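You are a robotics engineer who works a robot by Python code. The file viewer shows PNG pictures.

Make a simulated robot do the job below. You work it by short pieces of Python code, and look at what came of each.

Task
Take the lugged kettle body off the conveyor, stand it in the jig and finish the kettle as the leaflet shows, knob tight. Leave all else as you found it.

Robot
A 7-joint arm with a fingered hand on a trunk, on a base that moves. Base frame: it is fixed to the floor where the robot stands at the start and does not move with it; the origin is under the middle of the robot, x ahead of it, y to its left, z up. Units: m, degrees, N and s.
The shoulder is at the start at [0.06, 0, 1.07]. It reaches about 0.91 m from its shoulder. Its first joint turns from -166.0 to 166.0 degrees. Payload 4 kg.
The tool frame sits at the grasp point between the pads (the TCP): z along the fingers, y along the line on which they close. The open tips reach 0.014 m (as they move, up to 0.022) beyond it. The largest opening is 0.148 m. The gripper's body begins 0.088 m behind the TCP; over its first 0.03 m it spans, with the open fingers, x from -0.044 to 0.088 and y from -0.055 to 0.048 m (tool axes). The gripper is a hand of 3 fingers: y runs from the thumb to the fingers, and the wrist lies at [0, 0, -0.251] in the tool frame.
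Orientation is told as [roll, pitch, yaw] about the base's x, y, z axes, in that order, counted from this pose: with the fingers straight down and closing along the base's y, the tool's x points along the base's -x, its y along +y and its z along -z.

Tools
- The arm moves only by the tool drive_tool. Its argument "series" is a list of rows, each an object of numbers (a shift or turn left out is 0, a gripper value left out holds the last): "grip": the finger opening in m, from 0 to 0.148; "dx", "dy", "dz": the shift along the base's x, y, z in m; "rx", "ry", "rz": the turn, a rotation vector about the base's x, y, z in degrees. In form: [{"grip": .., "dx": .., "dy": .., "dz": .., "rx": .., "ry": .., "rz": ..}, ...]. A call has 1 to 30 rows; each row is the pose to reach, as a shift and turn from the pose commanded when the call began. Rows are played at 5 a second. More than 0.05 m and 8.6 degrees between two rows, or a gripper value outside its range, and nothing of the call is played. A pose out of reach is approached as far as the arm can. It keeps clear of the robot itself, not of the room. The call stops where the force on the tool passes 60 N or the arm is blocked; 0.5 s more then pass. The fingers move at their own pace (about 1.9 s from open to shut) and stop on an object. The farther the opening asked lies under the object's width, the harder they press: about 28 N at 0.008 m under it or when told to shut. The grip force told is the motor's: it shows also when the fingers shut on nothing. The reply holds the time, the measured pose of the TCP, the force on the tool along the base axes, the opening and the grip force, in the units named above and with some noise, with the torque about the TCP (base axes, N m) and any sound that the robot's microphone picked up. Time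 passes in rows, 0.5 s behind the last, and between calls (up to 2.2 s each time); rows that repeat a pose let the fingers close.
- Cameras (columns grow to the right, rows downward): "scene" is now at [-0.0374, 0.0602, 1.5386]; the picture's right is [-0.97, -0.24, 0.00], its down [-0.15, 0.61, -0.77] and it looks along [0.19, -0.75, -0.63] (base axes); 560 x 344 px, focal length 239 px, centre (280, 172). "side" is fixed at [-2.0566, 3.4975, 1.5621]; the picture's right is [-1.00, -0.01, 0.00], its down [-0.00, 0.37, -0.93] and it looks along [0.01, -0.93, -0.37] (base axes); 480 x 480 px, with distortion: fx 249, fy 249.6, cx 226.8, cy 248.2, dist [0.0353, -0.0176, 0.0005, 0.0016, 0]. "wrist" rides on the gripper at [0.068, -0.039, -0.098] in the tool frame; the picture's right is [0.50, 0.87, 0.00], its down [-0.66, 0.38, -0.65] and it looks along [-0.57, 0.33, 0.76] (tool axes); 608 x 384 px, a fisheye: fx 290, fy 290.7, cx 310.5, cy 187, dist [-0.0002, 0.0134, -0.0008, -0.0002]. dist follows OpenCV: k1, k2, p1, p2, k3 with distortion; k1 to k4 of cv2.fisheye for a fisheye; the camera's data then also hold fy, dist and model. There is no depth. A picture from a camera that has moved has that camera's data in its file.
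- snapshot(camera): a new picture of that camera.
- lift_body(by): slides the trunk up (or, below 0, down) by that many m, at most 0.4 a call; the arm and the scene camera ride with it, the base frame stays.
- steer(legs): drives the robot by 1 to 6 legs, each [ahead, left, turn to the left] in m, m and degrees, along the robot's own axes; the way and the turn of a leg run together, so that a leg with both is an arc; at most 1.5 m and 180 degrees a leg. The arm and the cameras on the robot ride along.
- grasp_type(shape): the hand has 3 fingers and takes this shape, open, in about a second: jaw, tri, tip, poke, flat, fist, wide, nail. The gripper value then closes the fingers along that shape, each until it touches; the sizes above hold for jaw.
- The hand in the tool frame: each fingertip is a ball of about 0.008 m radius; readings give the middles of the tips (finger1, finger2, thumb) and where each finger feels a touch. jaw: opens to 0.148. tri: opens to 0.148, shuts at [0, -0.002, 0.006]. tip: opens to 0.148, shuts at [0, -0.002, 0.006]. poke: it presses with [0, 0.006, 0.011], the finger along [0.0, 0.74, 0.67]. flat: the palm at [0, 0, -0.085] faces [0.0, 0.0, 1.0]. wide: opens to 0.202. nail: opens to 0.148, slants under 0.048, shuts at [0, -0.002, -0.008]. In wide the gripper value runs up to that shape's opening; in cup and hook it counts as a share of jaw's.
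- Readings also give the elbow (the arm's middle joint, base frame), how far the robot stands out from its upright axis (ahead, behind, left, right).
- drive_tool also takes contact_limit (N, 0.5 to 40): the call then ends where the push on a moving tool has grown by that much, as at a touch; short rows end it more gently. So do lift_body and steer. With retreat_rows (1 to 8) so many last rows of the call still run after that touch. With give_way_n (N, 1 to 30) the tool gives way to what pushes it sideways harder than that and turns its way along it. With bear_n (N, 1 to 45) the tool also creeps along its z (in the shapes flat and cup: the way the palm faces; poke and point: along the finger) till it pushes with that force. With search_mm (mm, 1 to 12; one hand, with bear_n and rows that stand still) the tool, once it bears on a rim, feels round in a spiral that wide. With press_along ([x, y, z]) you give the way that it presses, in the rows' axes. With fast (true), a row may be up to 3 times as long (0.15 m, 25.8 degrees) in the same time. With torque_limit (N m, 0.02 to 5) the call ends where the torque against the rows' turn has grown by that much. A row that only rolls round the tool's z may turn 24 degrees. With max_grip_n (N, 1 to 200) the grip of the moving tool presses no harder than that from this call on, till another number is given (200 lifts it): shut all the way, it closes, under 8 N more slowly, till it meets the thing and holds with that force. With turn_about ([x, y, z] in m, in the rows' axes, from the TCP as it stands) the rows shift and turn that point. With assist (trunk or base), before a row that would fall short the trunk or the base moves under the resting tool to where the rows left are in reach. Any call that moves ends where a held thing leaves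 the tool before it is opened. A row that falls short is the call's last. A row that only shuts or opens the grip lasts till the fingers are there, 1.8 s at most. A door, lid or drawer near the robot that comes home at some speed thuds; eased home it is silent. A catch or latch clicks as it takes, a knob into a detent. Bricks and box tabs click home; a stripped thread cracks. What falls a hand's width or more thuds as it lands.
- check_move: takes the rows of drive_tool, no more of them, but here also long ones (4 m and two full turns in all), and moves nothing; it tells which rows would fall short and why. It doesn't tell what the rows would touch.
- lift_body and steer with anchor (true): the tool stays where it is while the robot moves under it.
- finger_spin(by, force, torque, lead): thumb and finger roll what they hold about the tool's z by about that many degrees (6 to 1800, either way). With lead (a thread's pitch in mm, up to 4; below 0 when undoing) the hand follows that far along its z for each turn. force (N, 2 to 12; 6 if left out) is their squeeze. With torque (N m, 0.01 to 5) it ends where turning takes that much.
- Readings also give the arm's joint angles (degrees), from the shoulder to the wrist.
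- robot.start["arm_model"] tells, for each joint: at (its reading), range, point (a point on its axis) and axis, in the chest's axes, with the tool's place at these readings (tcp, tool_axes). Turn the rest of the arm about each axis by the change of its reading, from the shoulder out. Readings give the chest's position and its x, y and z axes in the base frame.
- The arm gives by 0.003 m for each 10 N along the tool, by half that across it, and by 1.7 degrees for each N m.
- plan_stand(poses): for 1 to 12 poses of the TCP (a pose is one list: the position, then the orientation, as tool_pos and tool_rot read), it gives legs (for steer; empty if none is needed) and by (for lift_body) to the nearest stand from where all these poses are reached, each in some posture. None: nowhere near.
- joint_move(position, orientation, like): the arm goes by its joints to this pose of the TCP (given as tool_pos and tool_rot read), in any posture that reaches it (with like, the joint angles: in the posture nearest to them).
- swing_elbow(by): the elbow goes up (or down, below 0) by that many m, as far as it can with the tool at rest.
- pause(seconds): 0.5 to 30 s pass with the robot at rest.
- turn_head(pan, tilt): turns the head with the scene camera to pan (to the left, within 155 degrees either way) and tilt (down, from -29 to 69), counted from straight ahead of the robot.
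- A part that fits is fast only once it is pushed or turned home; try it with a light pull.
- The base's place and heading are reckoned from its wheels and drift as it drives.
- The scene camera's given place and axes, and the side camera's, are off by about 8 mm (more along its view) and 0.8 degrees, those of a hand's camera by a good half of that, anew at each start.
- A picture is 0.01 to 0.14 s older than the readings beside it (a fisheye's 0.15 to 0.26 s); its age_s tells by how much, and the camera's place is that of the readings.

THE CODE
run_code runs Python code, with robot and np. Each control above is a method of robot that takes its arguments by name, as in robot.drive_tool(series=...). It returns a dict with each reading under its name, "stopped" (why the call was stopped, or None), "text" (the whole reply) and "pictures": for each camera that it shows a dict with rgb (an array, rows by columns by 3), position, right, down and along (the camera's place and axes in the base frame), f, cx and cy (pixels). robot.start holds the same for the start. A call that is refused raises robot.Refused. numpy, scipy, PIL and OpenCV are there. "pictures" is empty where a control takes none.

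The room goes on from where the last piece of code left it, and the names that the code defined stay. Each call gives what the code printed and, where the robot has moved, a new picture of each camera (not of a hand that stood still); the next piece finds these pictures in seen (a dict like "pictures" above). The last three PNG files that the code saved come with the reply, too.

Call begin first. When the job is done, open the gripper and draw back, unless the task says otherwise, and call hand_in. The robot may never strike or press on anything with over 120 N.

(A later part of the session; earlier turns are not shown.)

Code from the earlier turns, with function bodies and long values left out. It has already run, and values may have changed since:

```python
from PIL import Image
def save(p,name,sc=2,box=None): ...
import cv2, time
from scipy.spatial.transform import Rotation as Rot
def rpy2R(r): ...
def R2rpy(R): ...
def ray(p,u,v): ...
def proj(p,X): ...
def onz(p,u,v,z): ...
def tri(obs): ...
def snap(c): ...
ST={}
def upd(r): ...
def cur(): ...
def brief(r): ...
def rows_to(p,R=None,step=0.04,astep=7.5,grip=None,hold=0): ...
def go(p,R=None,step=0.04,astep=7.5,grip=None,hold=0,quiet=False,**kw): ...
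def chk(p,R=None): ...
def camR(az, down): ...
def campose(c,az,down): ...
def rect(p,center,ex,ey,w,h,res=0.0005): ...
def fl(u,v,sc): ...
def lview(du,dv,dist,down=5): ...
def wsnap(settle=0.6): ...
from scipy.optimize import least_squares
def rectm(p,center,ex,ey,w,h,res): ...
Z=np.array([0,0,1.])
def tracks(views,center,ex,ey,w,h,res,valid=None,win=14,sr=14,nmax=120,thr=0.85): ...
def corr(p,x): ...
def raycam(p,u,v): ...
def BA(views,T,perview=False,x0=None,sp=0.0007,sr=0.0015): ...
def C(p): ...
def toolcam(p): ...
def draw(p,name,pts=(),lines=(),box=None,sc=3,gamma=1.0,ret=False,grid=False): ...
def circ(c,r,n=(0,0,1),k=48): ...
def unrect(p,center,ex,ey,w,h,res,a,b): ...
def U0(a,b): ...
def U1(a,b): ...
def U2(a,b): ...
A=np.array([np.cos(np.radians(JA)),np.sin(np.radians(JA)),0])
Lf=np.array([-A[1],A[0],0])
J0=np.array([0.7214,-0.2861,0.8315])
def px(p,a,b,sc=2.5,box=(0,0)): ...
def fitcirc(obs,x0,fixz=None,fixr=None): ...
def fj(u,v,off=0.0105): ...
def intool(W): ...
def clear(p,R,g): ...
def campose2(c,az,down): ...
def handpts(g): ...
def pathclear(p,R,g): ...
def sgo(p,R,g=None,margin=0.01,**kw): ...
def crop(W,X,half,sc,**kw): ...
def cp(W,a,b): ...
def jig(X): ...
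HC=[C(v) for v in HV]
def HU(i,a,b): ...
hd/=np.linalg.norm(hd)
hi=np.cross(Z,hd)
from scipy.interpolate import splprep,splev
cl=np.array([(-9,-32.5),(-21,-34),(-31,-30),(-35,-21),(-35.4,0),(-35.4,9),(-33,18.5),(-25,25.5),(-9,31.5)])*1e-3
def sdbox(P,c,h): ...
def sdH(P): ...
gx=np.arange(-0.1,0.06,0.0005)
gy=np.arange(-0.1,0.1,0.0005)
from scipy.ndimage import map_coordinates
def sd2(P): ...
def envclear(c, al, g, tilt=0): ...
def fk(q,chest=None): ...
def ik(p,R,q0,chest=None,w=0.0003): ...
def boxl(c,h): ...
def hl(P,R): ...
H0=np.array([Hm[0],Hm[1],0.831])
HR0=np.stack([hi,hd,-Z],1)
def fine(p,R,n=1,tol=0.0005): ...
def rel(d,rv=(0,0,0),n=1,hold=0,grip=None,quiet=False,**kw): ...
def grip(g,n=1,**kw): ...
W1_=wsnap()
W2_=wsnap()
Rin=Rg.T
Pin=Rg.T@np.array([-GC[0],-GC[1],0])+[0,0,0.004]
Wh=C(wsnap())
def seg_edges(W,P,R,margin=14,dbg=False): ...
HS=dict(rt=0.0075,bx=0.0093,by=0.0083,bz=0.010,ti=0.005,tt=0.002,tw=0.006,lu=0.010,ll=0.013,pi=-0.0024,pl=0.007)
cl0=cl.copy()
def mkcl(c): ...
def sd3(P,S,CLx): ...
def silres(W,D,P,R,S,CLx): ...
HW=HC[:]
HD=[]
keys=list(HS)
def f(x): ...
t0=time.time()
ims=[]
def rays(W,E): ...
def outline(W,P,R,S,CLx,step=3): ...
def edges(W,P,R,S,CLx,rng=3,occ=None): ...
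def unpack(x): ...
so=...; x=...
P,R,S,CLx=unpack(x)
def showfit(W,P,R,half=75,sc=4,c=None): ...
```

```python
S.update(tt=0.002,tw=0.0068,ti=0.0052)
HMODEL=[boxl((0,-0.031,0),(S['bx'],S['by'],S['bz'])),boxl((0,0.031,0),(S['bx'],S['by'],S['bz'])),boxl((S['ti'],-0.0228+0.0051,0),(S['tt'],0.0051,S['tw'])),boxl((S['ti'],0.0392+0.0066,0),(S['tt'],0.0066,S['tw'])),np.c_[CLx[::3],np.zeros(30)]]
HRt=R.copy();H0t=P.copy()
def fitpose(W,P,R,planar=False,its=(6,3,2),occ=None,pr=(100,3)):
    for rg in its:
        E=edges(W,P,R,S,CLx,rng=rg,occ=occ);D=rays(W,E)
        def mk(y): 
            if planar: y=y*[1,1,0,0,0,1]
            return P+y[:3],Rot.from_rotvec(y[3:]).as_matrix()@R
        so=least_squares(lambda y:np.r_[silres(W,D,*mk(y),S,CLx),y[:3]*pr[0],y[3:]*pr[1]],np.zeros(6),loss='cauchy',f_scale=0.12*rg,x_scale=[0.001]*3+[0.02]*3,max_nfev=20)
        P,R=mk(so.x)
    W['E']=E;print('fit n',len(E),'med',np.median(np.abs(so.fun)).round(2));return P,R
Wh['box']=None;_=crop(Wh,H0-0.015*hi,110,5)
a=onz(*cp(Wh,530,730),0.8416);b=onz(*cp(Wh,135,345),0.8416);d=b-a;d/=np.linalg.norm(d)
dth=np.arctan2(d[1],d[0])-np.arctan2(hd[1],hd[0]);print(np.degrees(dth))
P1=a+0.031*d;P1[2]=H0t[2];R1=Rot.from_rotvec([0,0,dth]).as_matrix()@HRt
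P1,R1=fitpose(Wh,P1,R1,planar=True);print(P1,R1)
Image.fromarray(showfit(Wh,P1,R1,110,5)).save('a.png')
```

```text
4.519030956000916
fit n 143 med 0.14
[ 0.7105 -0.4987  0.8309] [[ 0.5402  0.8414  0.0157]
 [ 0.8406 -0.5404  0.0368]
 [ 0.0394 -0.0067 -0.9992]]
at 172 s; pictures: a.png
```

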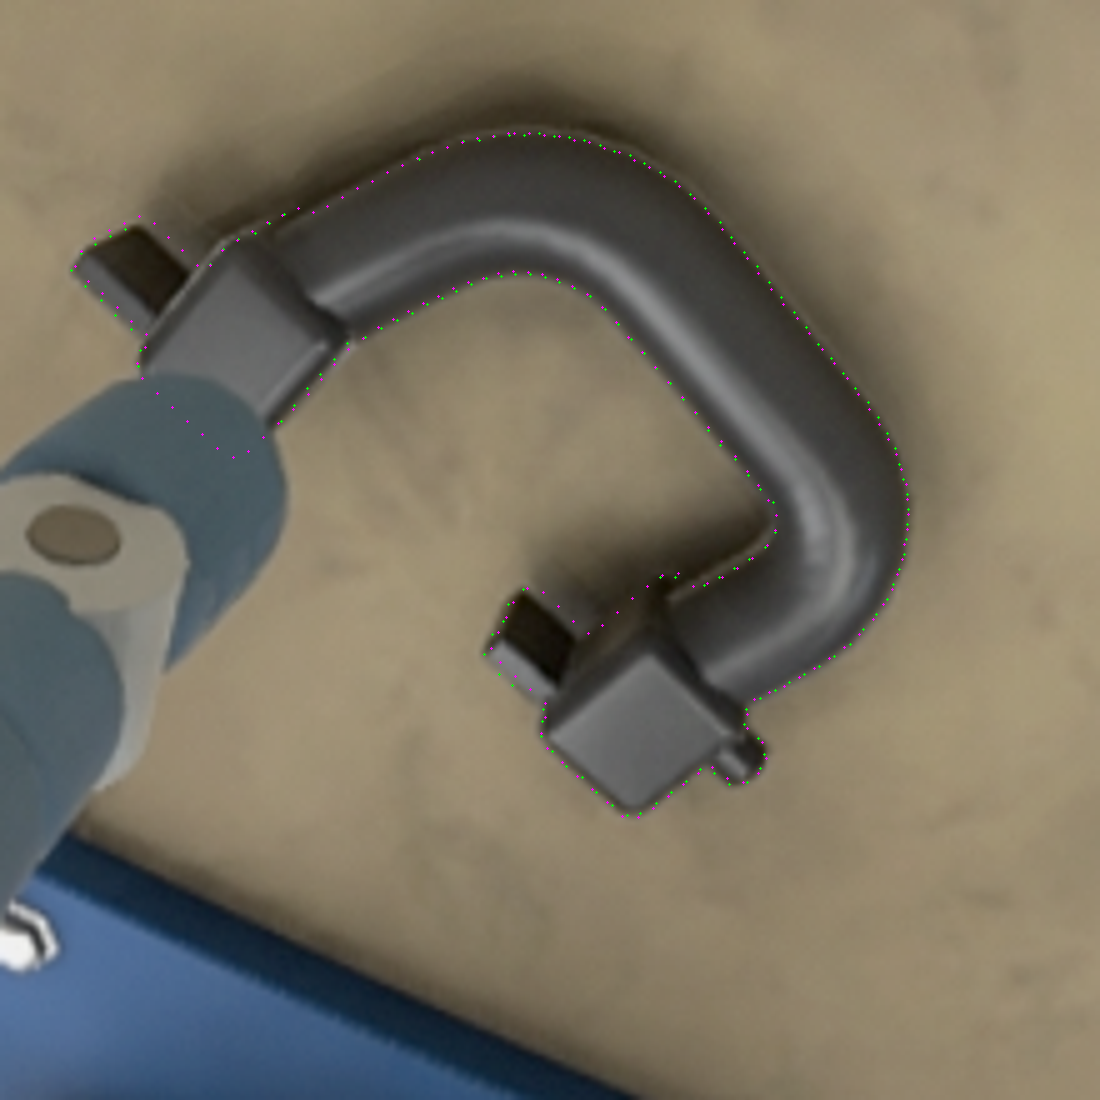

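```python
S['tw']=0.0063
def fingerocc(W):
    im=np.asarray(W['rgb']).astype('float32');return cv2.dilate((((im[...,2]-im[...,0])>14)|((im.min(2)>125)&(im[...,0]-im[...,2]<30))).astype('uint8'),np.ones((7,7)))
for Wx in (W1_,W2_):
    T=toolcam(Wx);Pa,Ra=fitpose(T,Pin,Rin,occ=fingerocc(T));print(np.round(Ra.T@(np.array([0,0,0.006])-Pa)*1e3,1),np.round(Rot.from_matrix(Rin.T@Ra).as_rotvec(degrees=True),1))
SD=sd3(np.concatenate([np.stack(np.meshgrid(gx,gy,indexing='ij'),-1),np.zeros((len(gx),len(gy),1))],-1),S,CLx)
res=[]
for al in range(35,80,5):
    E=np.array([[np.cos(np.radians(al+120*k)),np.sin(np.radians(al+120*k))] for k in range(3)])
    for r_ in np.arange(0.014,0.03,0.0005):
        cx,cy=np.meshgrid(np.arange(-0.045,-0.01,0.00025),np.arange(-0.045,-0.015,0.00025));Cc=np.stack([cx.ravel(),cy.ravel()],1)
        T=Cc[:,None]+r_*E[None];d=sd2(T)-0.0072;err=np.abs(d).max(1);i=err.argmin()
        if err[i]<0.0003:
            n=np.stack([sd2(T[i]+[0.001,0])-sd2(T[i]-[0.001,0]),sd2(T[i]+[0,0.001])-sd2(T[i]-[0,0.001])],1);n/=np.linalg.norm(n,axis=1)[:,None]
            ang=(np.degrees(np.arctan2(n[:,1],n[:,0]))-al-120*np.arange(3)+180)%360-180
            print(al,r_.round(4),Cc[i],np.round(ang),np.round(np.array(envclear(Cc[i],al,2*(r_-0.008)))*1e3,1))
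```

```text
fit n 169 med 0.11
[-28.  -32.4  -0.8] [-0.1  2.9 -0.6]
fit n 161 med 0.07
[-28.  -32.7   0.6] [ 0.9  2.1 -2. ]
35 0.017 [-0.034  -0.0287] [ 36.  32. -28.] [ 7.2 -1.4 30.6]
35 0.0175 [-0.0332 -0.0287] [ 63.  31. -26.] [ 6.2 -2.  30.2]
40 0.017 [-0.033 -0.03 ] [ 38.  30. -27.] [ 8.3 -0.8 29. ]
40 0.0175 [-0.0322 -0.03  ] [ 58.  30. -25.] [ 7.3 -1.6 28.6]
45 0.017 [-0.032 -0.031] [ 30.  28. -27.] [ 9.5 -0.1 27.6]
50 0.017 [-0.0312 -0.0317] [ -7.  27. -27.] [11.2  1.  26.3]
55 0.017 [-0.0302 -0.0325] [-29.  26. -28.] [12.9  2.1 25.6]
60 0.017 [-0.029  -0.0332] [-36.  27. -29.] [14.3  3.1 25.2]
60 0.0175 [-0.0292 -0.0325] [-55.  25. -29.] [14.3  3.1 24.3]
65 0.017 [-0.0277 -0.034 ] [-41.  29. -31.] [15.6  4.2 25.3]
65 0.0175 [-0.028  -0.0332] [-60.  26. -31.] [15.5  4.3 24.5]
70 0.017 [-0.0265 -0.0345] [-53.  30. -33.] [11.9  5.5 25.8]
70 0.0175 [-0.0265 -0.034 ] [-64.  28. -32.] [11.6  5.4 25.1]
70 0.0185 [-0.0232 -0.036 ] [ 31.  35. -99.] [ 9.4  2.3 24.3]
70 0.019 [-0.0227 -0.0362] [ 32.  35. -91.] [ 9.   1.6 23.9]
70 0.0215 [-0.0192 -0.037 ] [ 48.  38. -44.] [ 6.2 -2.4 21.4]
70 0.022 [-0.0185 -0.0367] [ 41.  38. -40.] [ 5.5 -3.3 20.5]
75 0.017 [-0.0247 -0.0352] [-28.  31. -61.] [ 7.9  6.5 26.6]
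75 0.0175 [-0.025  -0.0347] [-68.  29. -61.] [ 7.8  6.6 26.1]
75 0.0225 [-0.015  -0.0375] [ 24.  40. -43.] [-0.1 -4.  19.9]
at 172 s; pictures: none, as the robot has not moved
```

```python
def handle_grasp(P1,R1,AL,GC):
    hi1=R1[:,0]*[1,1,0];hi1/=np.linalg.norm(hi1);hd1=np.cross(-Z,hi1)
    Rg=Rot.from_euler('z',AL-270,degrees=True).as_matrix()
    p=P1+GC[0]*hi1+GC[1]*hd1;p[2]=0.8345
    return p,np.stack([hi1,hd1,-Z],1)@Rg,Rg
AL=54;GC=np.array([-0.0304,-0.0324])
Ppick,Rpick,Rg=handle_grasp(P1,R1,AL,GC);print(Ppick,R2rpy(Rpick))
grip(0.034)
go(Ppick+[0,0,0.025],Rpick,step=0.02,quiet=True);W=fine(Ppick+[0,0,0.025],Rpick,n=2)
r=rel([0,0,-0.030],n=15,contact_limit=3)
r=grip(0.0,n=2,max_grip_n=7,bear_n=3)
W1_=wsnap();brief({**ST})
Rin=Rg.T;Pin=Rg.T@np.array([-GC[0],-GC[1],0])+[0,0,0.004]
def inhand(W,Pa=None,Ra=None,its=(6,3,2)):
    T=toolcam(W);Pa,Ra=fitpose(T,Pin if Pa is None else Pa,Rin if Ra is None else Ra,occ=fingerocc(T),its=its)
    print('tips centre in handle',np.round(Ra.T@(np.array([0,0,0.006])-Pa)*1e3,1),'rot',np.round(Rot.from_matrix(Rin.T@Ra).as_rotvec(degrees=True),1));return Pa,Ra,T
Pa,Ra,T=inhand(W1_)
```

```text
[ 0.6668 -0.5067  0.8345] [ 0.      0.     93.2715]
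t 174.1 pos [0.6565, -0.5049, 0.8826] rot [0.0, 0.0, 79.2] F [1.2, -0.1, 0.5] M [0.02, 0.04, 0.0] gap 0.0336 gf 0.1 stop None
   >> mean force: [0.1, 0.04, 0.11]
   >> joints allow a turn about the tool's z of: [60.0, -350.0]
   tips [[0.0199, 0.012, 0.0061], [-0.0196, 0.0118, 0.0056], [-0.0007, -0.0247, 0.0059]]
fine err mm [-0.2 -0.9  0.2] [-0.  -0.2  0. ]
t 180.6 pos [0.6662, -0.5073, 0.8351] rot [0.3, 0.0, 93.3] F [-1.1, -0.1, 1.7] M [0.02, 0.02, 0.02] gap 0.0343 gf 0.0 stop stopped in row 14: the force on the tool changed by as much as was asked; the commanded pose now lies on the row's line, as far along as the tool got
   >> touch: [[0.0219, 0.0104, 0.0146], -, -]
   >> joints allow a turn about the tool's z of: [70.0, -340.0]
   >> stopped in row 14: the force on the tool changed by as much as was asked; the commanded pose now lies on the row's line, as far along as the tool got
t 181.8 pos [0.6658, -0.5073, 0.8348] rot [0.3, 0.0, 93.3] F [0.5, 0.0, 1.8] M [-0.02, -0.01, -0.02] gap 0.018 gf 7.1 stop None
   >> mean force: [0.05, -0.17, 3.19]
   >> touch: [[0.0128, 0.0024, 0.0055], [-0.0091, 0.0042, 0.0057], [0.0001, -0.0128, 0.0068]]
   >> joints allow a turn about the tool's z of: [70.0, -340.0]
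   tips [[0.0144, 0.0095, 0.0059], [-0.0134, 0.0077, 0.0056], [-0.0004, -0.0171, 0.0058]]
t 182.4 pos [0.6659, -0.5072, 0.8349] rot [0.2, 0.0, 93.3] F [1.4, -1.3, 2.0] M [0.03, -0.03, 0.0] gap 0.0177 gf 7.0 stop None
   >> mean force: [0.72, -0.28, 1.76]
   >> touch: [[0.0111, 0.0033, 0.0057], [-0.0106, 0.0037, 0.0064], [0.0, -0.0129, 0.0089]]
fit n 162 med 0.09
tips centre in handle [-29.9 -31.6  -0.2] rot [ 0.   3.  -2.4]
at 182 s; pictures: scene, wrist, side
```

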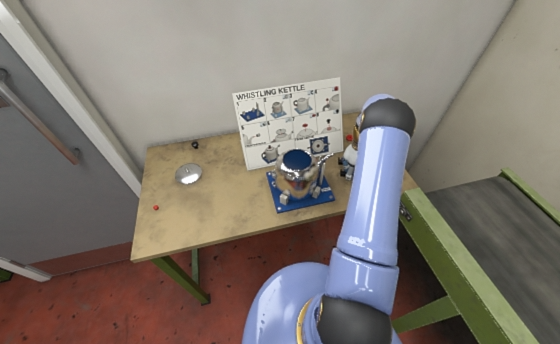

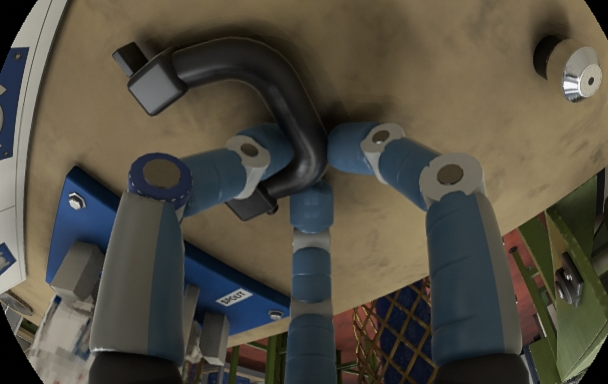

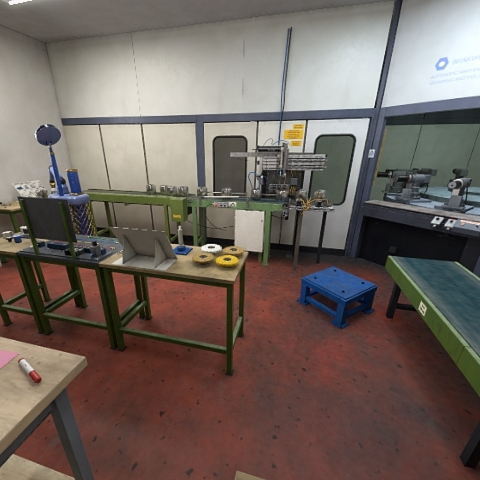

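```python
for i in range(3):
    r=rel([0,0,0.003],n=2)
    if r['stopped']: break
    Wx=wsnap(0.5);print(ST['fingertips']);Pa,Ra,T=inhand(Wx,Pa,Ra)
r=upd(robot.pause(seconds=3));brief(r);Wx=wsnap(0.5);Pa,Ra,T=inhand(Wx,Pa,Ra)
Image.fromarray(showfit(T,Pa,Ra,130,4)).save('a.png')
```

```text
t 183.1 pos [0.6643, -0.5066, 0.8368] rot [0.3, 0.0, 93.3] F [-0.6, 0.7, -0.6] M [0.0, -0.03, 0.02] gap 0.0173 gf 7.4 stop None
   >> touch: [[0.0113, 0.0028, 0.0052], [-0.0097, 0.004, 0.0057], [-0.0001, -0.0116, 0.0068]]
   >> joints allow a turn about the tool's z of: [70.0, -340.0]
[[0.0142, 0.0088, 0.0065], [-0.0134, 0.0077, 0.0056], [-0.0004, -0.0171, 0.0058]]
fit n 172 med 0.08
tips centre in handle [-29.8 -32.   -0.5] rot [ 0.2  3.3 -2.5]
t 184.5 pos [0.6648, -0.5064, 0.8402] rot [0.3, 0.0, 93.3] F [0.1, -0.1, -0.5] M [0.01, 0.03, -0.01] gap 0.0182 gf 7.5 stop None
   >> touch: [[0.0106, 0.0033, 0.0065], [-0.0098, 0.0032, 0.0068], [-0.0001, -0.0134, 0.0055]]
   >> joints allow a turn about the tool's z of: [70.0, -340.0]
[[0.0135, 0.0079, 0.0061], [-0.0136, 0.0071, 0.0051], [-0.0004, -0.0171, 0.0058]]
fit n 170 med 0.11
tips centre in handle [-30.1 -32.2  -0.4] rot [ 0.8  3.1 -2. ]
t 185.6 pos [0.6685, -0.5062, 0.8443] rot [0.3, 0.0, 93.3] F [-0.9, 0.2, -0.7] M [0.0, 0.01, -0.02] gap 0.0182 gf 7.3 stop None
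   >> touch: [[0.0124, 0.0027, 0.0063], [-0.0106, 0.003, 0.0062], [-0.0004, -0.0128, 0.0064]]
   >> joints allow a turn about the tool's z of: [70.0, -340.0]
[[0.0135, 0.0079, 0.0061], [-0.0136, 0.0071, 0.0051], [-0.0004, -0.0171, 0.0058]]
fit n 172 med 0.09
tips centre in handle [-30.1 -32.5  -0.4] rot [ 1.4  3.  -3.1]
t 189.1 pos [0.6684, -0.5062, 0.8442] rot [0.3, 0.0, 93.3] F [0.3, -0.1, -1.2] M [-0.02, 0.0, 0.0] gap 0.0179 gf 7.1 stop None
   >> mean force: [-0.13, -0.13, -0.51]
   >> touch: [[0.0121, 0.0018, 0.0067], [-0.01, 0.003, 0.0056], [0.0002, -0.0127, 0.0061]]
fit n 176 med 0.1
tips centre in handle [-30.1 -32.6  -0.4] rot [ 1.8  3.3 -2.8]
at 190 s; pictures: scene, wrist, side, a.png
```

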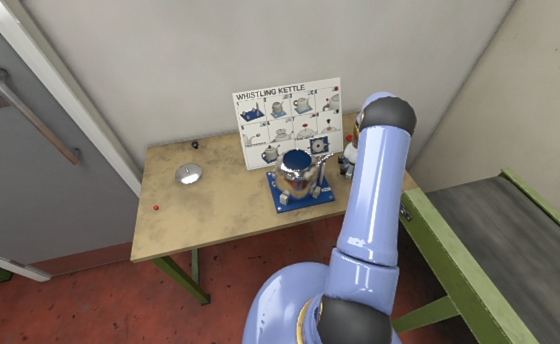

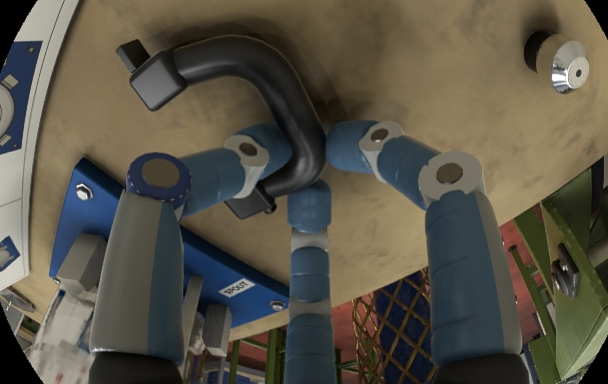

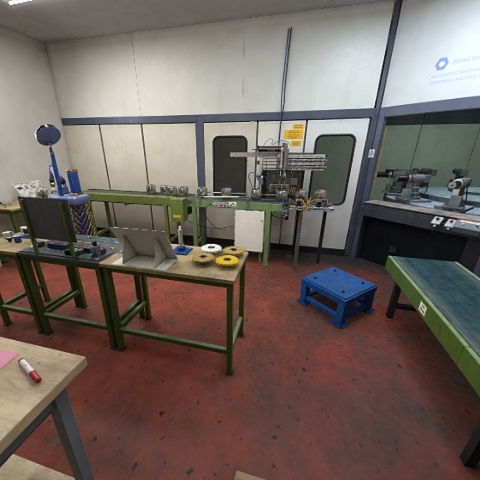

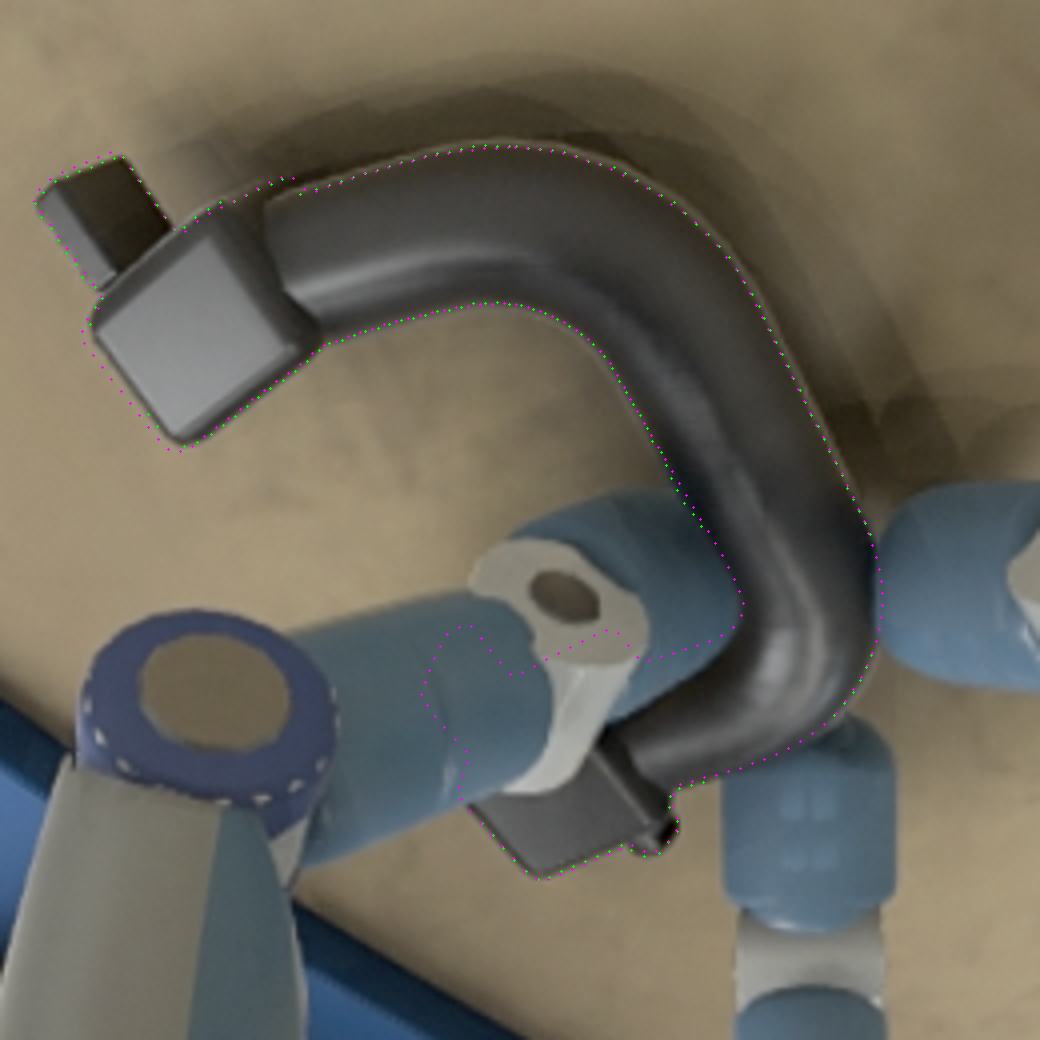

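```python
Rin=Ra.copy();Pin=Pa.copy()
HRfit=np.stack([-Lf,-Z,A],1)
Rfit=HRfit@Ra.T;Rdown=Rot.from_rotvec(Lf*np.pi/2).as_matrix()@Rfit;ydown=R2rpy(Rdown)[2]%360;print(R2rpy(Rdown))
for p,y in [([0.70,-0.51,1.04],93.3),([0.79,-0.40,1.045],135),([0.825,-0.29,1.045],180),([0.80,-0.10,1.04],ydown)]:
    r=sgo(p,[0,0,y],step=0.025,astep=6,quiet=True)
    if r['stopped']: break
brief(r);print(ST['joint angles'])
Wx=wsnap(0.5);Pa,Ra,T=inhand(Wx,Pa,Ra)
```

```text
[  0.3693   3.7201 -71.489 ]
Traceback (most recent call last):
  File "code53", line 6, in <module>
    r=sgo(p,[0,0,y],step=0.025,astep=6,quiet=True)
  File "code36", line 22, in sgo
    assert min(c.values())>margin,c
           ^^^^^^^^^^^^^^^^^^^^^^
AssertionError: {'kettle': 0.1021, 'table': 0.0091, 'leaf': 0.088, 'spout': 0.0402, 'blocks': 0.111}
at 190 s; pictures: none, as the robot has not moved
```

```python
rel([0,0,0.024],n=3,quiet=True)
for p,y in [([0.70,-0.52,1.04],93.3),([0.79,-0.41,1.045],150),([0.825,-0.29,1.045],210),([0.80,-0.10,1.04],ydown)]:
    r=sgo(p,[0,0,y],step=0.025,astep=7,quiet=True)
    if r['stopped']: break
brief(r);print(ST['joint angles'])
Wx=wsnap(0.5);Pa,Ra,T=inhand(Wx,Pa,Ra)
```

```text
t 199.9 pos [0.7986, -0.0998, 1.0394] rot [0.0, 0.0, -71.8] F [-0.7, 0.6, -0.8] M [0.02, -0.04, -0.04] gap 0.0181 gf 6.9 stop None
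   >> touch: [[0.0105, 0.0029, 0.0059], [-0.0096, 0.0027, 0.0048], [0.0002, -0.0125, 0.0051]]
   >> joints allow a turn about the tool's z of: [190.0, -190.0]
[11.0, 39.4, 39.9, 80.3, -25.9, 69.5, -0.3]
fit n 103 med 0.05
tips centre in handle [-28.5 -32.4   6.5] rot [ 6.1 -4.8 -0.8]
at 200 s; pictures: scene, wrist, side
```

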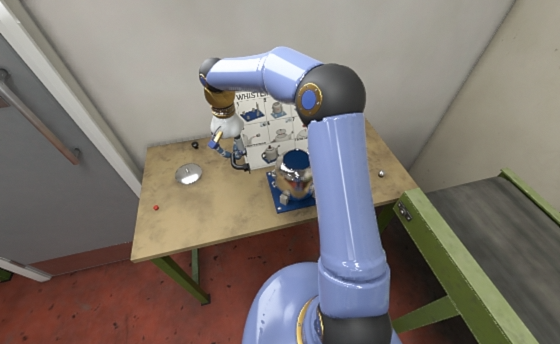

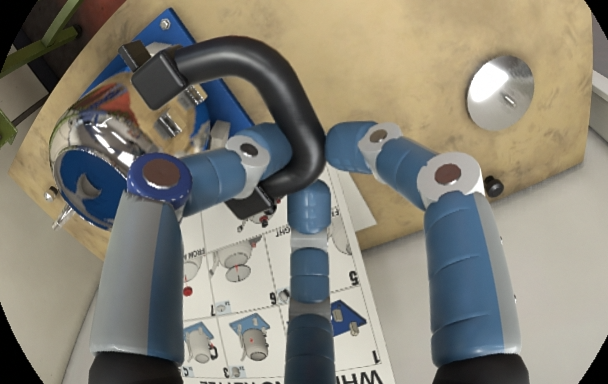

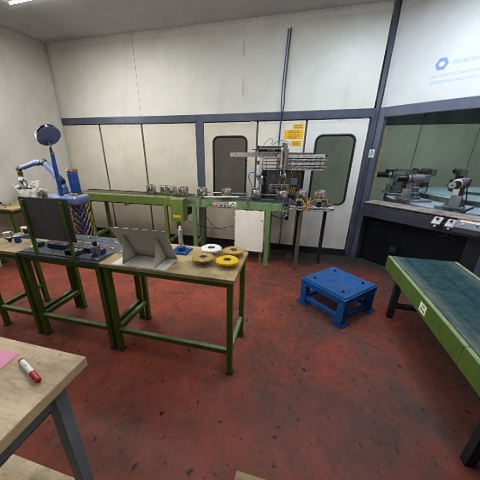

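```python
Pa,Ra=Pin.copy(),Rin.copy()
Ppre=J0+0.19*Lf+0.02*A+0.14*Z
Rmid=Rot.from_rotvec(Lf*np.radians(35)).as_matrix()@Rfit
r=sgo(Ppre+0.02*A,Rmid,step=0.025,astep=6);print(ST['joint angles'])
r=upd(robot.steer(legs=[[-0.15,0.0,0]],anchor=True));brief(r);print(ST['joint angles'])
r=sgo(Ppre,Rfit,step=0.025,astep=6);print(ST['joint angles'])
r=upd(robot.lift_body(by=-0.12,anchor=True));brief(r);print(ST['joint angles'])
Wx=wsnap(0.5)
```

```text
t 202.9 pos [0.8083, -0.1122, 0.9711] rot [48.8, -24.5, -80.5] F [0.1, 0.5, -1.8] M [0.0, 0.01, 0.0] gap 0.0181 gf 7.2 stop None
   >> touch: [[0.011, 0.0026, 0.0061], [-0.0095, 0.0024, 0.0047], [0.0002, -0.0118, 0.0052]]
   >> joints allow a turn about the tool's z of: [140.0, -320.0]
[0.7, 29.7, 21.5, 130.6, -148.8, 37.3, 123.6]
t 206.5 pos [0.8047, -0.1131, 0.971] rot [48.8, -24.5, -80.6] F [0.5, -0.6, -0.3] M [-0.02, -0.01, 0.02] gap 0.0182 gf 6.7 stop None
   >> touch: [[0.0107, 0.0015, 0.0059], [-0.0099, 0.002, 0.0061], [-0.0001, -0.0116, 0.0061]]
[-4.4, 43.5, 11.3, 98.3, -140.0, 19.4, 109.9]
t 207.5 pos [0.7962, -0.1101, 0.9721] rot [70.8, -31.0, -91.3] F [-0.6, -0.8, -0.7] M [0.0, -0.01, 0.02] gap 0.0182 gf 6.9 stop None
   >> touch: [[0.0106, 0.0027, 0.0064], [-0.0101, 0.0036, 0.0058], [-0.0001, -0.012, 0.0058]]
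   >> out of reach, approached as far as the arm can: row 4 (row 4: joint 5 at its end (1 is at the shoulder); short by 0.001 m and 3.0 degrees)
   >> joints allow a turn about the tool's z of: [70.0, -300.0]
[2.0, 50.7, 20.6, 108.0, -164.1, 54.3, 125.1]
t 210.0 pos [0.7964, -0.1103, 0.9724] rot [70.8, -31.0, -91.3] F [-0.2, 0.1, 0.1] M [0.04, -0.02, -0.04] gap 0.0182 gf 7.0 stop None
   >> touch: [[0.0102, 0.0021, 0.0063], [-0.0105, 0.0029, 0.0064], [-0.0001, -0.0115, 0.0064]]
[2.4, 34.2, 21.3, 109.6, -155.4, 40.8, 120.5]
at 210 s; pictures: scene, wrist, side
```

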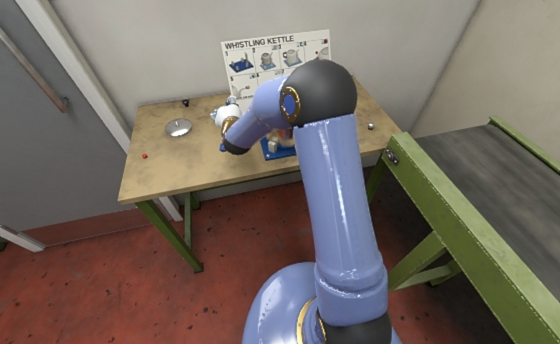

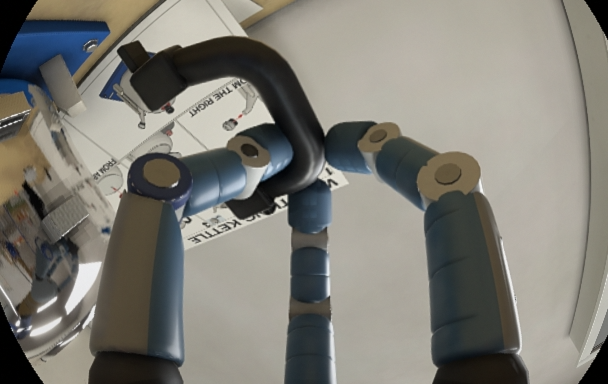

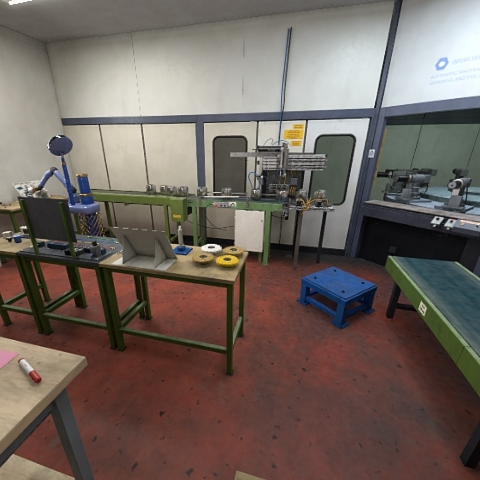

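```python
print(ST['chest position'],ST['robot x, y, heading'])
q0=np.array(ST['joint angles'])
def qpath(qa,qb,g=0.018):
    cs=[clear(*fk(qa+(qb-qa)*t)[:2],g) for t in np.linspace(0,1,21)];return {k:min(c[k] for c in cs) for k in cs[0]}
qa=np.array([-8,27,21,92,-150,5,115.]);qb=np.array([-8,27,21,92,25,-8,-60.])
for q in(qa,qb): p,R,_=fk(q);print(p,R2rpy(R),jig(p),clear(p,R,0.018))
print(qpath(q0,qa),qpath(qa,qb))
qf,e=ik(Ppre,Rfit,qb);print(qf,e,qpath(qb,qf))
```

```text
[0.0629, -0.0555, 1.0103] [0.0646, -0.0572, -13.4]
[0.819  0.0717 1.081 ] [ 64.4981 -23.7387 -64.5499] [0.0039 0.3709 0.2495] {'kettle': 0.2557, 'table': 0.2171, 'leaf': 1.0, 'spout': 0.3939, 'blocks': 0.3028}
[0.8248 0.0672 1.0923] [ 67.3868 -24.6887 -66.9652] [0.0107 0.3679 0.2608] {'kettle': 0.2568, 'table': 0.2222, 'leaf': 1.0, 'spout': 0.3939, 'blocks': 0.3068}
{'kettle': 0.0768, 'table': 0.0891, 'leaf': 0.1351, 'spout': 0.2242, 'blocks': 0.1098} {'kettle': 0.2533, 'table': 0.2108, 'leaf': 1.0, 'spout': 0.3933, 'blocks': 0.2968}
[ -3.4153  39.988   14.3301 113.4413  13.8317 -63.4529 -48.373 ] 5.4066902791447785e-06 {'kettle': 0.0767, 'table': 0.059, 'leaf': 0.1344, 'spout': 0.2233, 'blocks': 0.0993}
at 210 s; pictures: none, as the robot has not moved
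```

```python
def jgo(q):
    p,R,_=fk(q);r=upd(robot.joint_move(position=list(map(float,p)),orientation=list(map(float,R2rpy(R))),like=list(map(float,q))));brief(r);print(ST['joint angles']);return r
r=jgo(qa)
if not r['stopped']:
    qb=np.array(ST['joint angles']);qb[4]+=178;qb[6]-=178;qb[5]=-12
    r=jgo(qb)
```

```text
t 211.8 pos [0.8197, 0.0706, 1.081] rot [64.5, -23.5, -64.5] F [-0.2, -0.5, -0.2] M [0.01, -0.02, 0.0] gap 0.0183 gf 7.0 stop None
   >> touch: [[0.0104, 0.0015, 0.0063], [-0.0103, 0.0029, 0.0057], [-0.0002, -0.0116, 0.0054]]
[-7.3, 27.0, 22.0, 91.9, -144.3, 4.9, 109.2]
Traceback (most recent call last):
  File "code57", line 7, in <module>
    r=jgo(qb)
  File "code57", line 3, in jgo
    p,R,_=fk(q);r=upd(robot.joint_move(position=list(map(float,p)),orientation=list(map(float,R2rpy(R))),like=list(map(float,q))));brief(r);print(ST['joint angles']);return r
                      ~~~~~~~~~~~~~~~~^^^^^^^^^^^^^^^^^^^^^^^^^^^^^^^^^^^^^^^^^^^^^^^^^^^^^^^^^^^^^^^^^^^^^^^^^^^^^^^^^^^^^^^^^^^
Refused: it found no way there; nothing moved
at 212 s; pictures: scene, wrist, side
```

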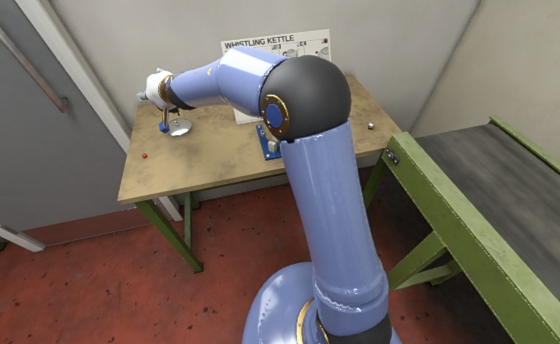

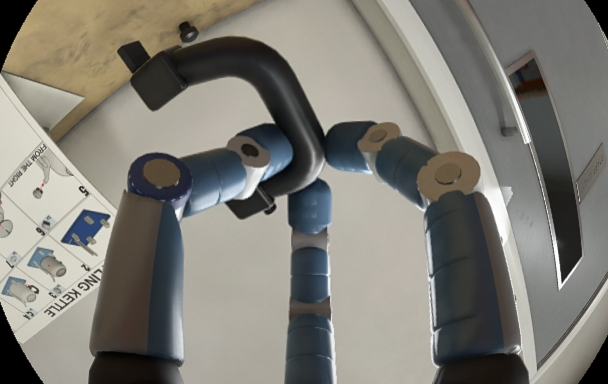

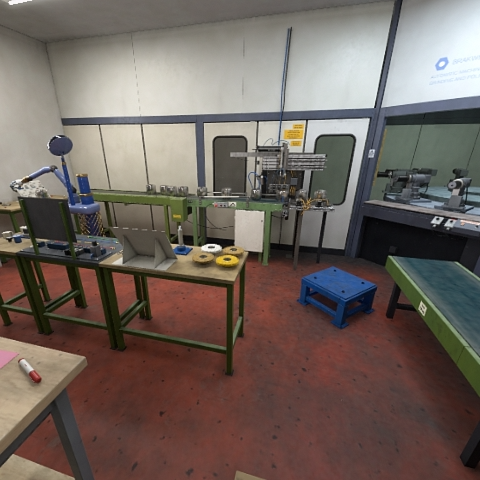

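```python
def qrows(qs):
    p0,R0_,_=fk(ST['joint angles']);rows=[]
    for q in qs:
        p,R,_=fk(q);rows.append(dict(zip(('dx','dy','dz','rx','ry','rz'),map(float,[*(p-p0),*Rot.from_matrix(R@R0_.T).as_rotvec(degrees=True)]))))
    return rows
q0=np.array(ST['joint angles']);qs=[]
for t in np.linspace(0,1,15)[1:]:
    q=q0.copy();q[4]=q0[4]+(8-q0[4])*t;q[6]=q0[6]-(q[4]-q0[4]);q[5]=min(14,q0[5]+t*45);qs.append(q)
print([min(clear(*fk(q)[:2],0.018).values()) for q in qs])
r=upd(robot.drive_tool(series=qrows(qs)));brief(r);print(ST['joint angles'])
```

```text
[0.2181, 0.217, 0.2136, 0.2086, 0.2039, 0.1998, 0.1931, 0.1858, 0.1797, 0.175, 0.1718, 0.1702, 0.1702, 0.172]
t 214.9 pos [0.7707, 0.0925, 1.0202] rot [48.1, -16.2, -51.7] F [-0.8, 0.7, -0.7] M [0.01, -0.02, 0.01] gap 0.0183 gf 7.2 stop None
   >> touch: [[0.0111, 0.0018, 0.0065], [-0.01, 0.003, 0.0059], [0.0004, -0.0124, 0.0057]]
   >> joints allow a turn about the tool's z of: [80.0, -300.0]
[-44.4, 27.8, -28.3, 92.1, -114.9, -25.1, 93.8]
at 215 s; pictures: scene, wrist, side
```

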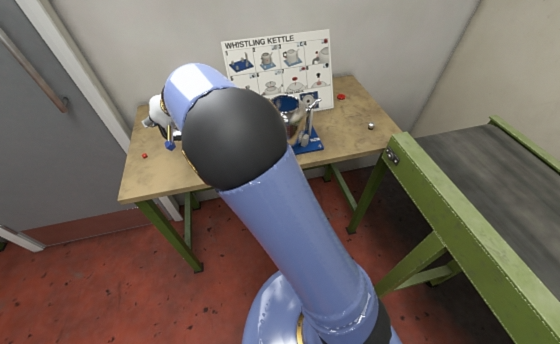

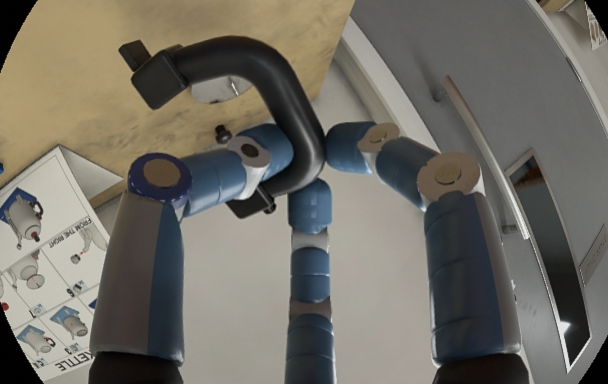

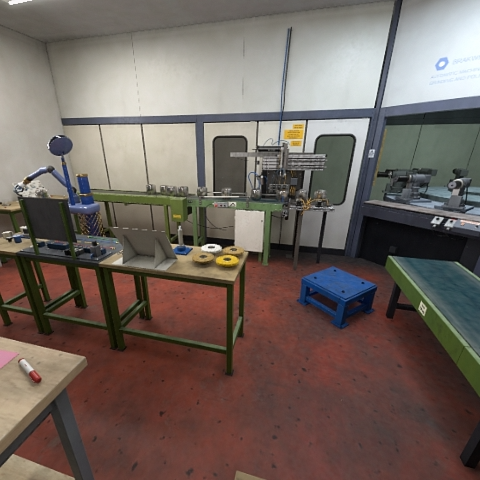

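```python
chk(Ppre+0.08*Lf+0.05*Z,Rfit)
r=sgo(Ppre+0.08*Lf+0.05*Z,Rfit,step=0.025,astep=6);print(ST['joint angles'])
Wx=wsnap(0.5);Pa,Ra,T=inhand(Wx,Pin,Rin)
Image.fromarray(showfit(T,Pa,Ra,130,4)).save('a.png')
```

```text
every row is in reach
fingertips at the last pose, as now bent (base frame): [[0.818, -0.016, 1.02], [0.814, -0.037, 1.034], [0.813, -0.039, 1.008]]
t 217.2 pos [0.81, -0.0291, 1.0217] rot [87.9, -32.7, -100.0] F [-0.4, 0.7, 0.3] M [0.02, -0.02, 0.0] gap 0.0184 gf 6.7 stop None
   >> touch: [[0.0114, 0.0013, 0.0075], [-0.0098, 0.0033, 0.0062], [0.0001, -0.0122, 0.0061]]
   >> joints allow a turn about the tool's z of: [330.0, -280.0]
[-72.6, 61.5, -69.2, 106.9, 15.9, -34.7, 11.0]
fit n 8 med 0.03
tips centre in handle [-32.9 -29.3  -4.7] rot [1.4 5.6 5.8]
at 218 s; pictures: scene, wrist, side, a.png
```

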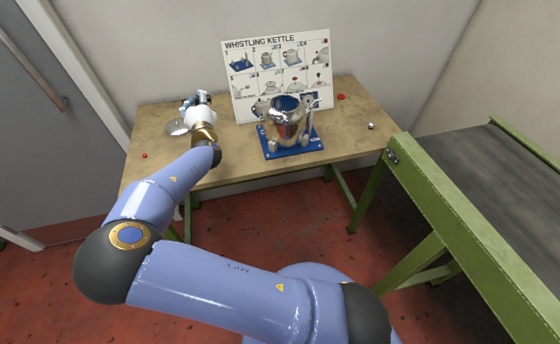

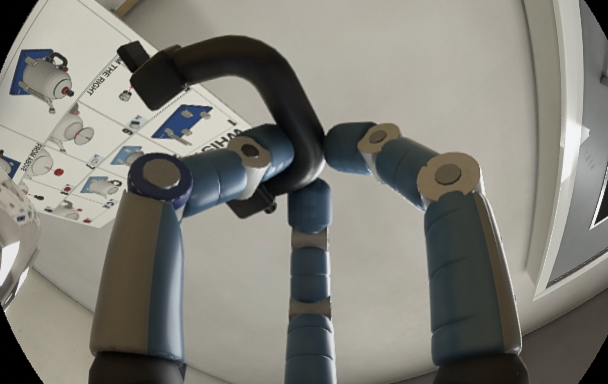

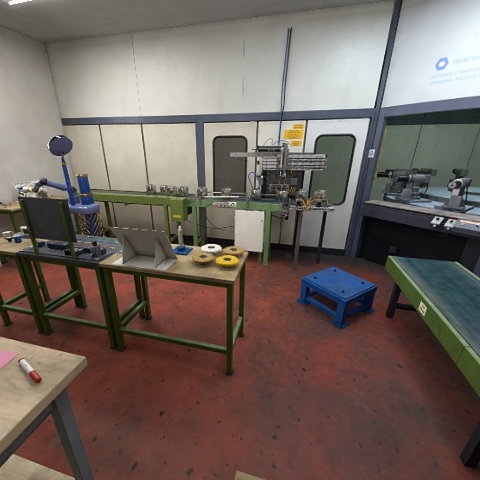

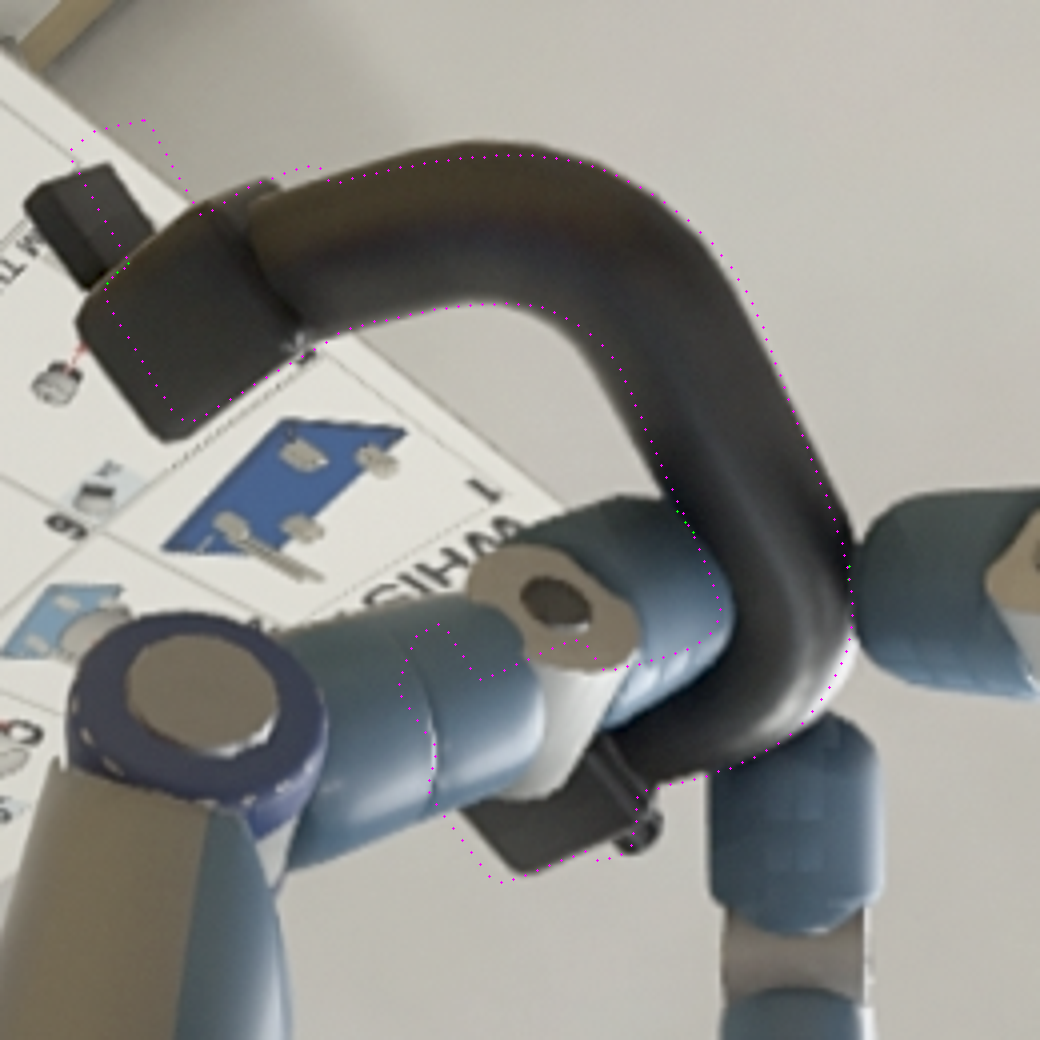

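```python
OCC=np.zeros((384,608),np.uint8)
for poly in [[(122,175),(135,150),(180,152),(222,140),(235,130),(262,118),(280,120),(296,155),(290,172),(262,190),(255,200),(232,202),(190,218),(188,384),(85,384)],[(322,128),(335,118),(400,118),(490,160),(530,384),(420,384),(420,205),(360,178),(322,168)],[(284,192),(320,174),(336,190),(336,384),(284,384)]]:
    cv2.fillPoly(OCC,[np.array(poly)],1)
def fingerocc(W): return OCC
Pa,Ra,T=inhand(Wx,Pin,Rin,its=(4,2,2))
Image.fromarray(showfit(T,Pa,Ra,130,4)).save('a.png')
```

```text
fit n 145 med 0.13
tips centre in handle [-29.9 -32.9   0.3] rot [-0.8 -2.5  0.2]
at 218 s; pictures: a.png
```

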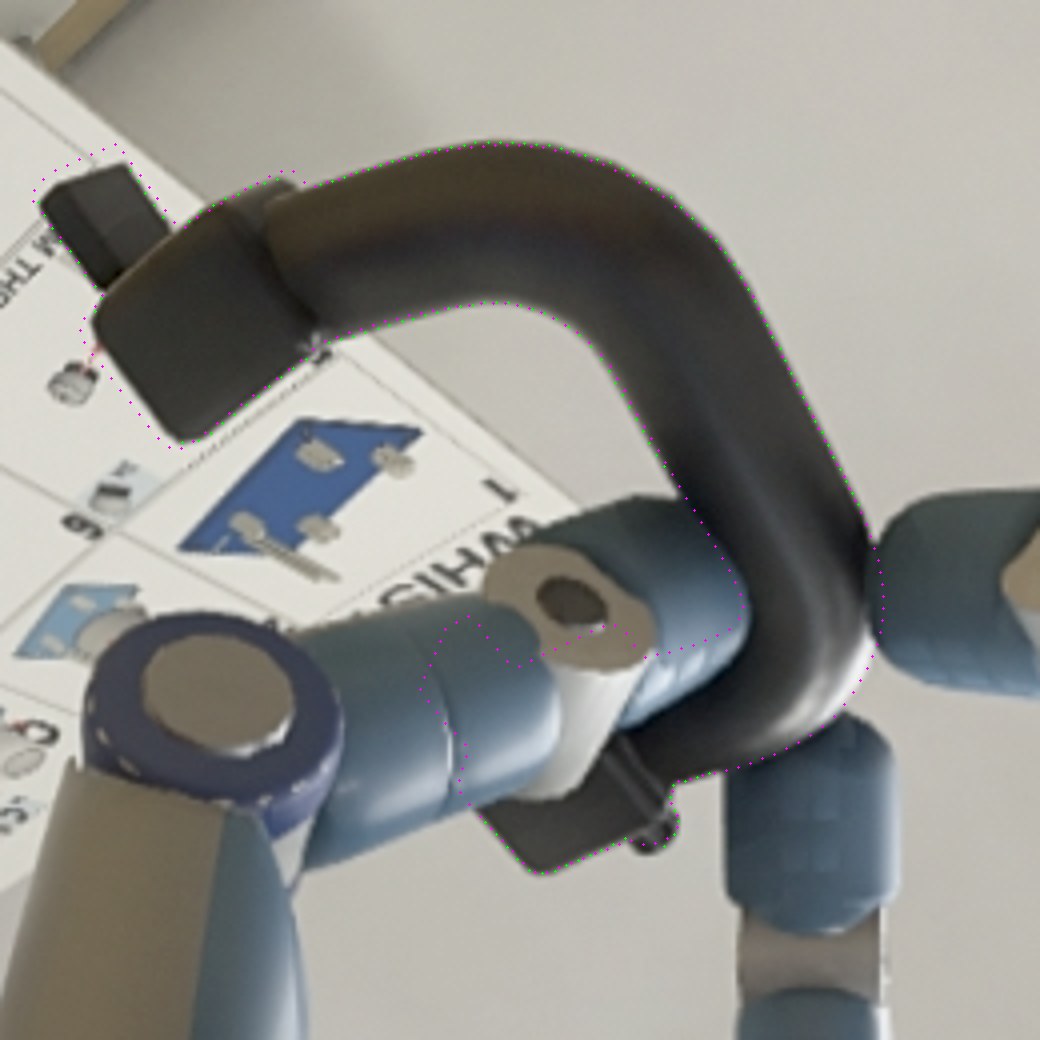

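```python
Wwall=Wx
FV=[(W,H0t+x[35+3*i:38+3*i],HRt,None) for i,W in enumerate(HW)]+[(Wh,P1,R1,None),(toolcam(Wwall),Pa,Ra,OCC)]
Tt=toolcam(W1_);Pt,Rt=fitpose(Tt,Pin,Rin,occ=OCC);FV.append((Tt,Pt,Rt,OCC))
S0_=dict(S);cl1=cl0+x[17:35].reshape(-1,2);cl1[-1]=[-0.0085,0.0290]
nV=len(FV)
def unp(y):
    S_={k:S0_[k]+y[i] for i,k in enumerate(keys)};CL_=mkcl(cl1+y[11:29].reshape(-1,2));ps=[]
    for i,(W,P,R,o) in enumerate(FV):
        z=y[29+7*i:36+7*i];rv=y[29+3:29+6] if i<4 else z[3:6]
        ps.append((P+z[:3],Rot.from_rotvec(rv).as_matrix()@R,z[6]))
    return S_,CL_,ps
def ff(y):
    S_,CL_,ps=unp(y);out=[silres(FV[i][0],DD[i],ps[i][0],ps[i][1],S_,CL_[::2])+ps[i][2]*1e3 for i in range(nV)]
    Y=y[29:].reshape(-1,7)
    return np.concatenate(out+[y[:11]*600,y[11:29]*300,Y[:4,:3].ravel()*1000,Y[4,2:3]*1000,Y[4,3:5]*50,Y[4:,:3].ravel()*100,Y[:,3:6].ravel()*3,Y[:,6]*4000])
y=np.zeros(29+7*nV);t0=time.time()
for it,rg in enumerate((4,3,2)):
    S_,CL_,ps=unp(y);DD=[]
    for i,(W,P,R,o) in enumerate(FV): W['E']=edges(W,ps[i][0],ps[i][1],S_,CL_,rng=rg,occ=o);DD.append(rays(W,W['E']))
    so=least_squares(ff,y,loss='soft_l1',f_scale=0.2,x_scale='jac',max_nfev=6);y=so.x
S,CLx,ps=unp(y);print(time.time()-t0,{k:float(round(v*1e3,1)) for k,v in S.items()},np.round((cl1+y[11:29].reshape(-1,2))*1e3,1).tolist(),np.median(abs(so.fun)))
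for i in(5,6):
    P_,R_,b=ps[i];print(np.round(R_.T@(np.array([0,0,0.006])-P_)*1e3,1),np.round(Rot.from_matrix(Rin.T@R_).as_rotvec(degrees=True),1),b)
print(ps[0][1][2],ps[4][1][2],ps[0][0],ps[4][0])
Image.fromarray(np.hstack([showfit(FV[i][0],ps[i][0],ps[i][1],115,4) for i in(5,6)])).save('a.png')
```

```text
fit n 165 med 0.09
96.39476084709167 {'rt': 7.3, 'bx': 9.6, 'by': 8.3, 'bz': 9.8, 'ti': 5.9, 'tt': 1.7, 'tw': 7.0, 'lu': 10.5, 'll': 12.6, 'pi': -2.3, 'pl': 7.0} [[-9.6, -31.7], [-24.6, -33.3], [-31.2, -29.5], [-34.1, -25.1], [-36.0, -1.8], [-36.1, 9.7], [-31.4, 19.0], [-25.3, 23.5], [-9.1, 29.1]] 0.0946623908630627
[-31.  -33.   -3.6] [ 2.4  3.3 -0.6] -0.0004652893938132962
[-30.2 -31.8  -0.5] [-1.6  1.1  0.1] -7.848195707242027e-05
[ 0.0665 -0.0067 -0.9978] [ 0.0486  0.0021 -0.9988] [ 0.7021 -0.505   0.8308] [ 0.7106 -0.4985  0.831 ]
at 218 s; pictures: a.png
```

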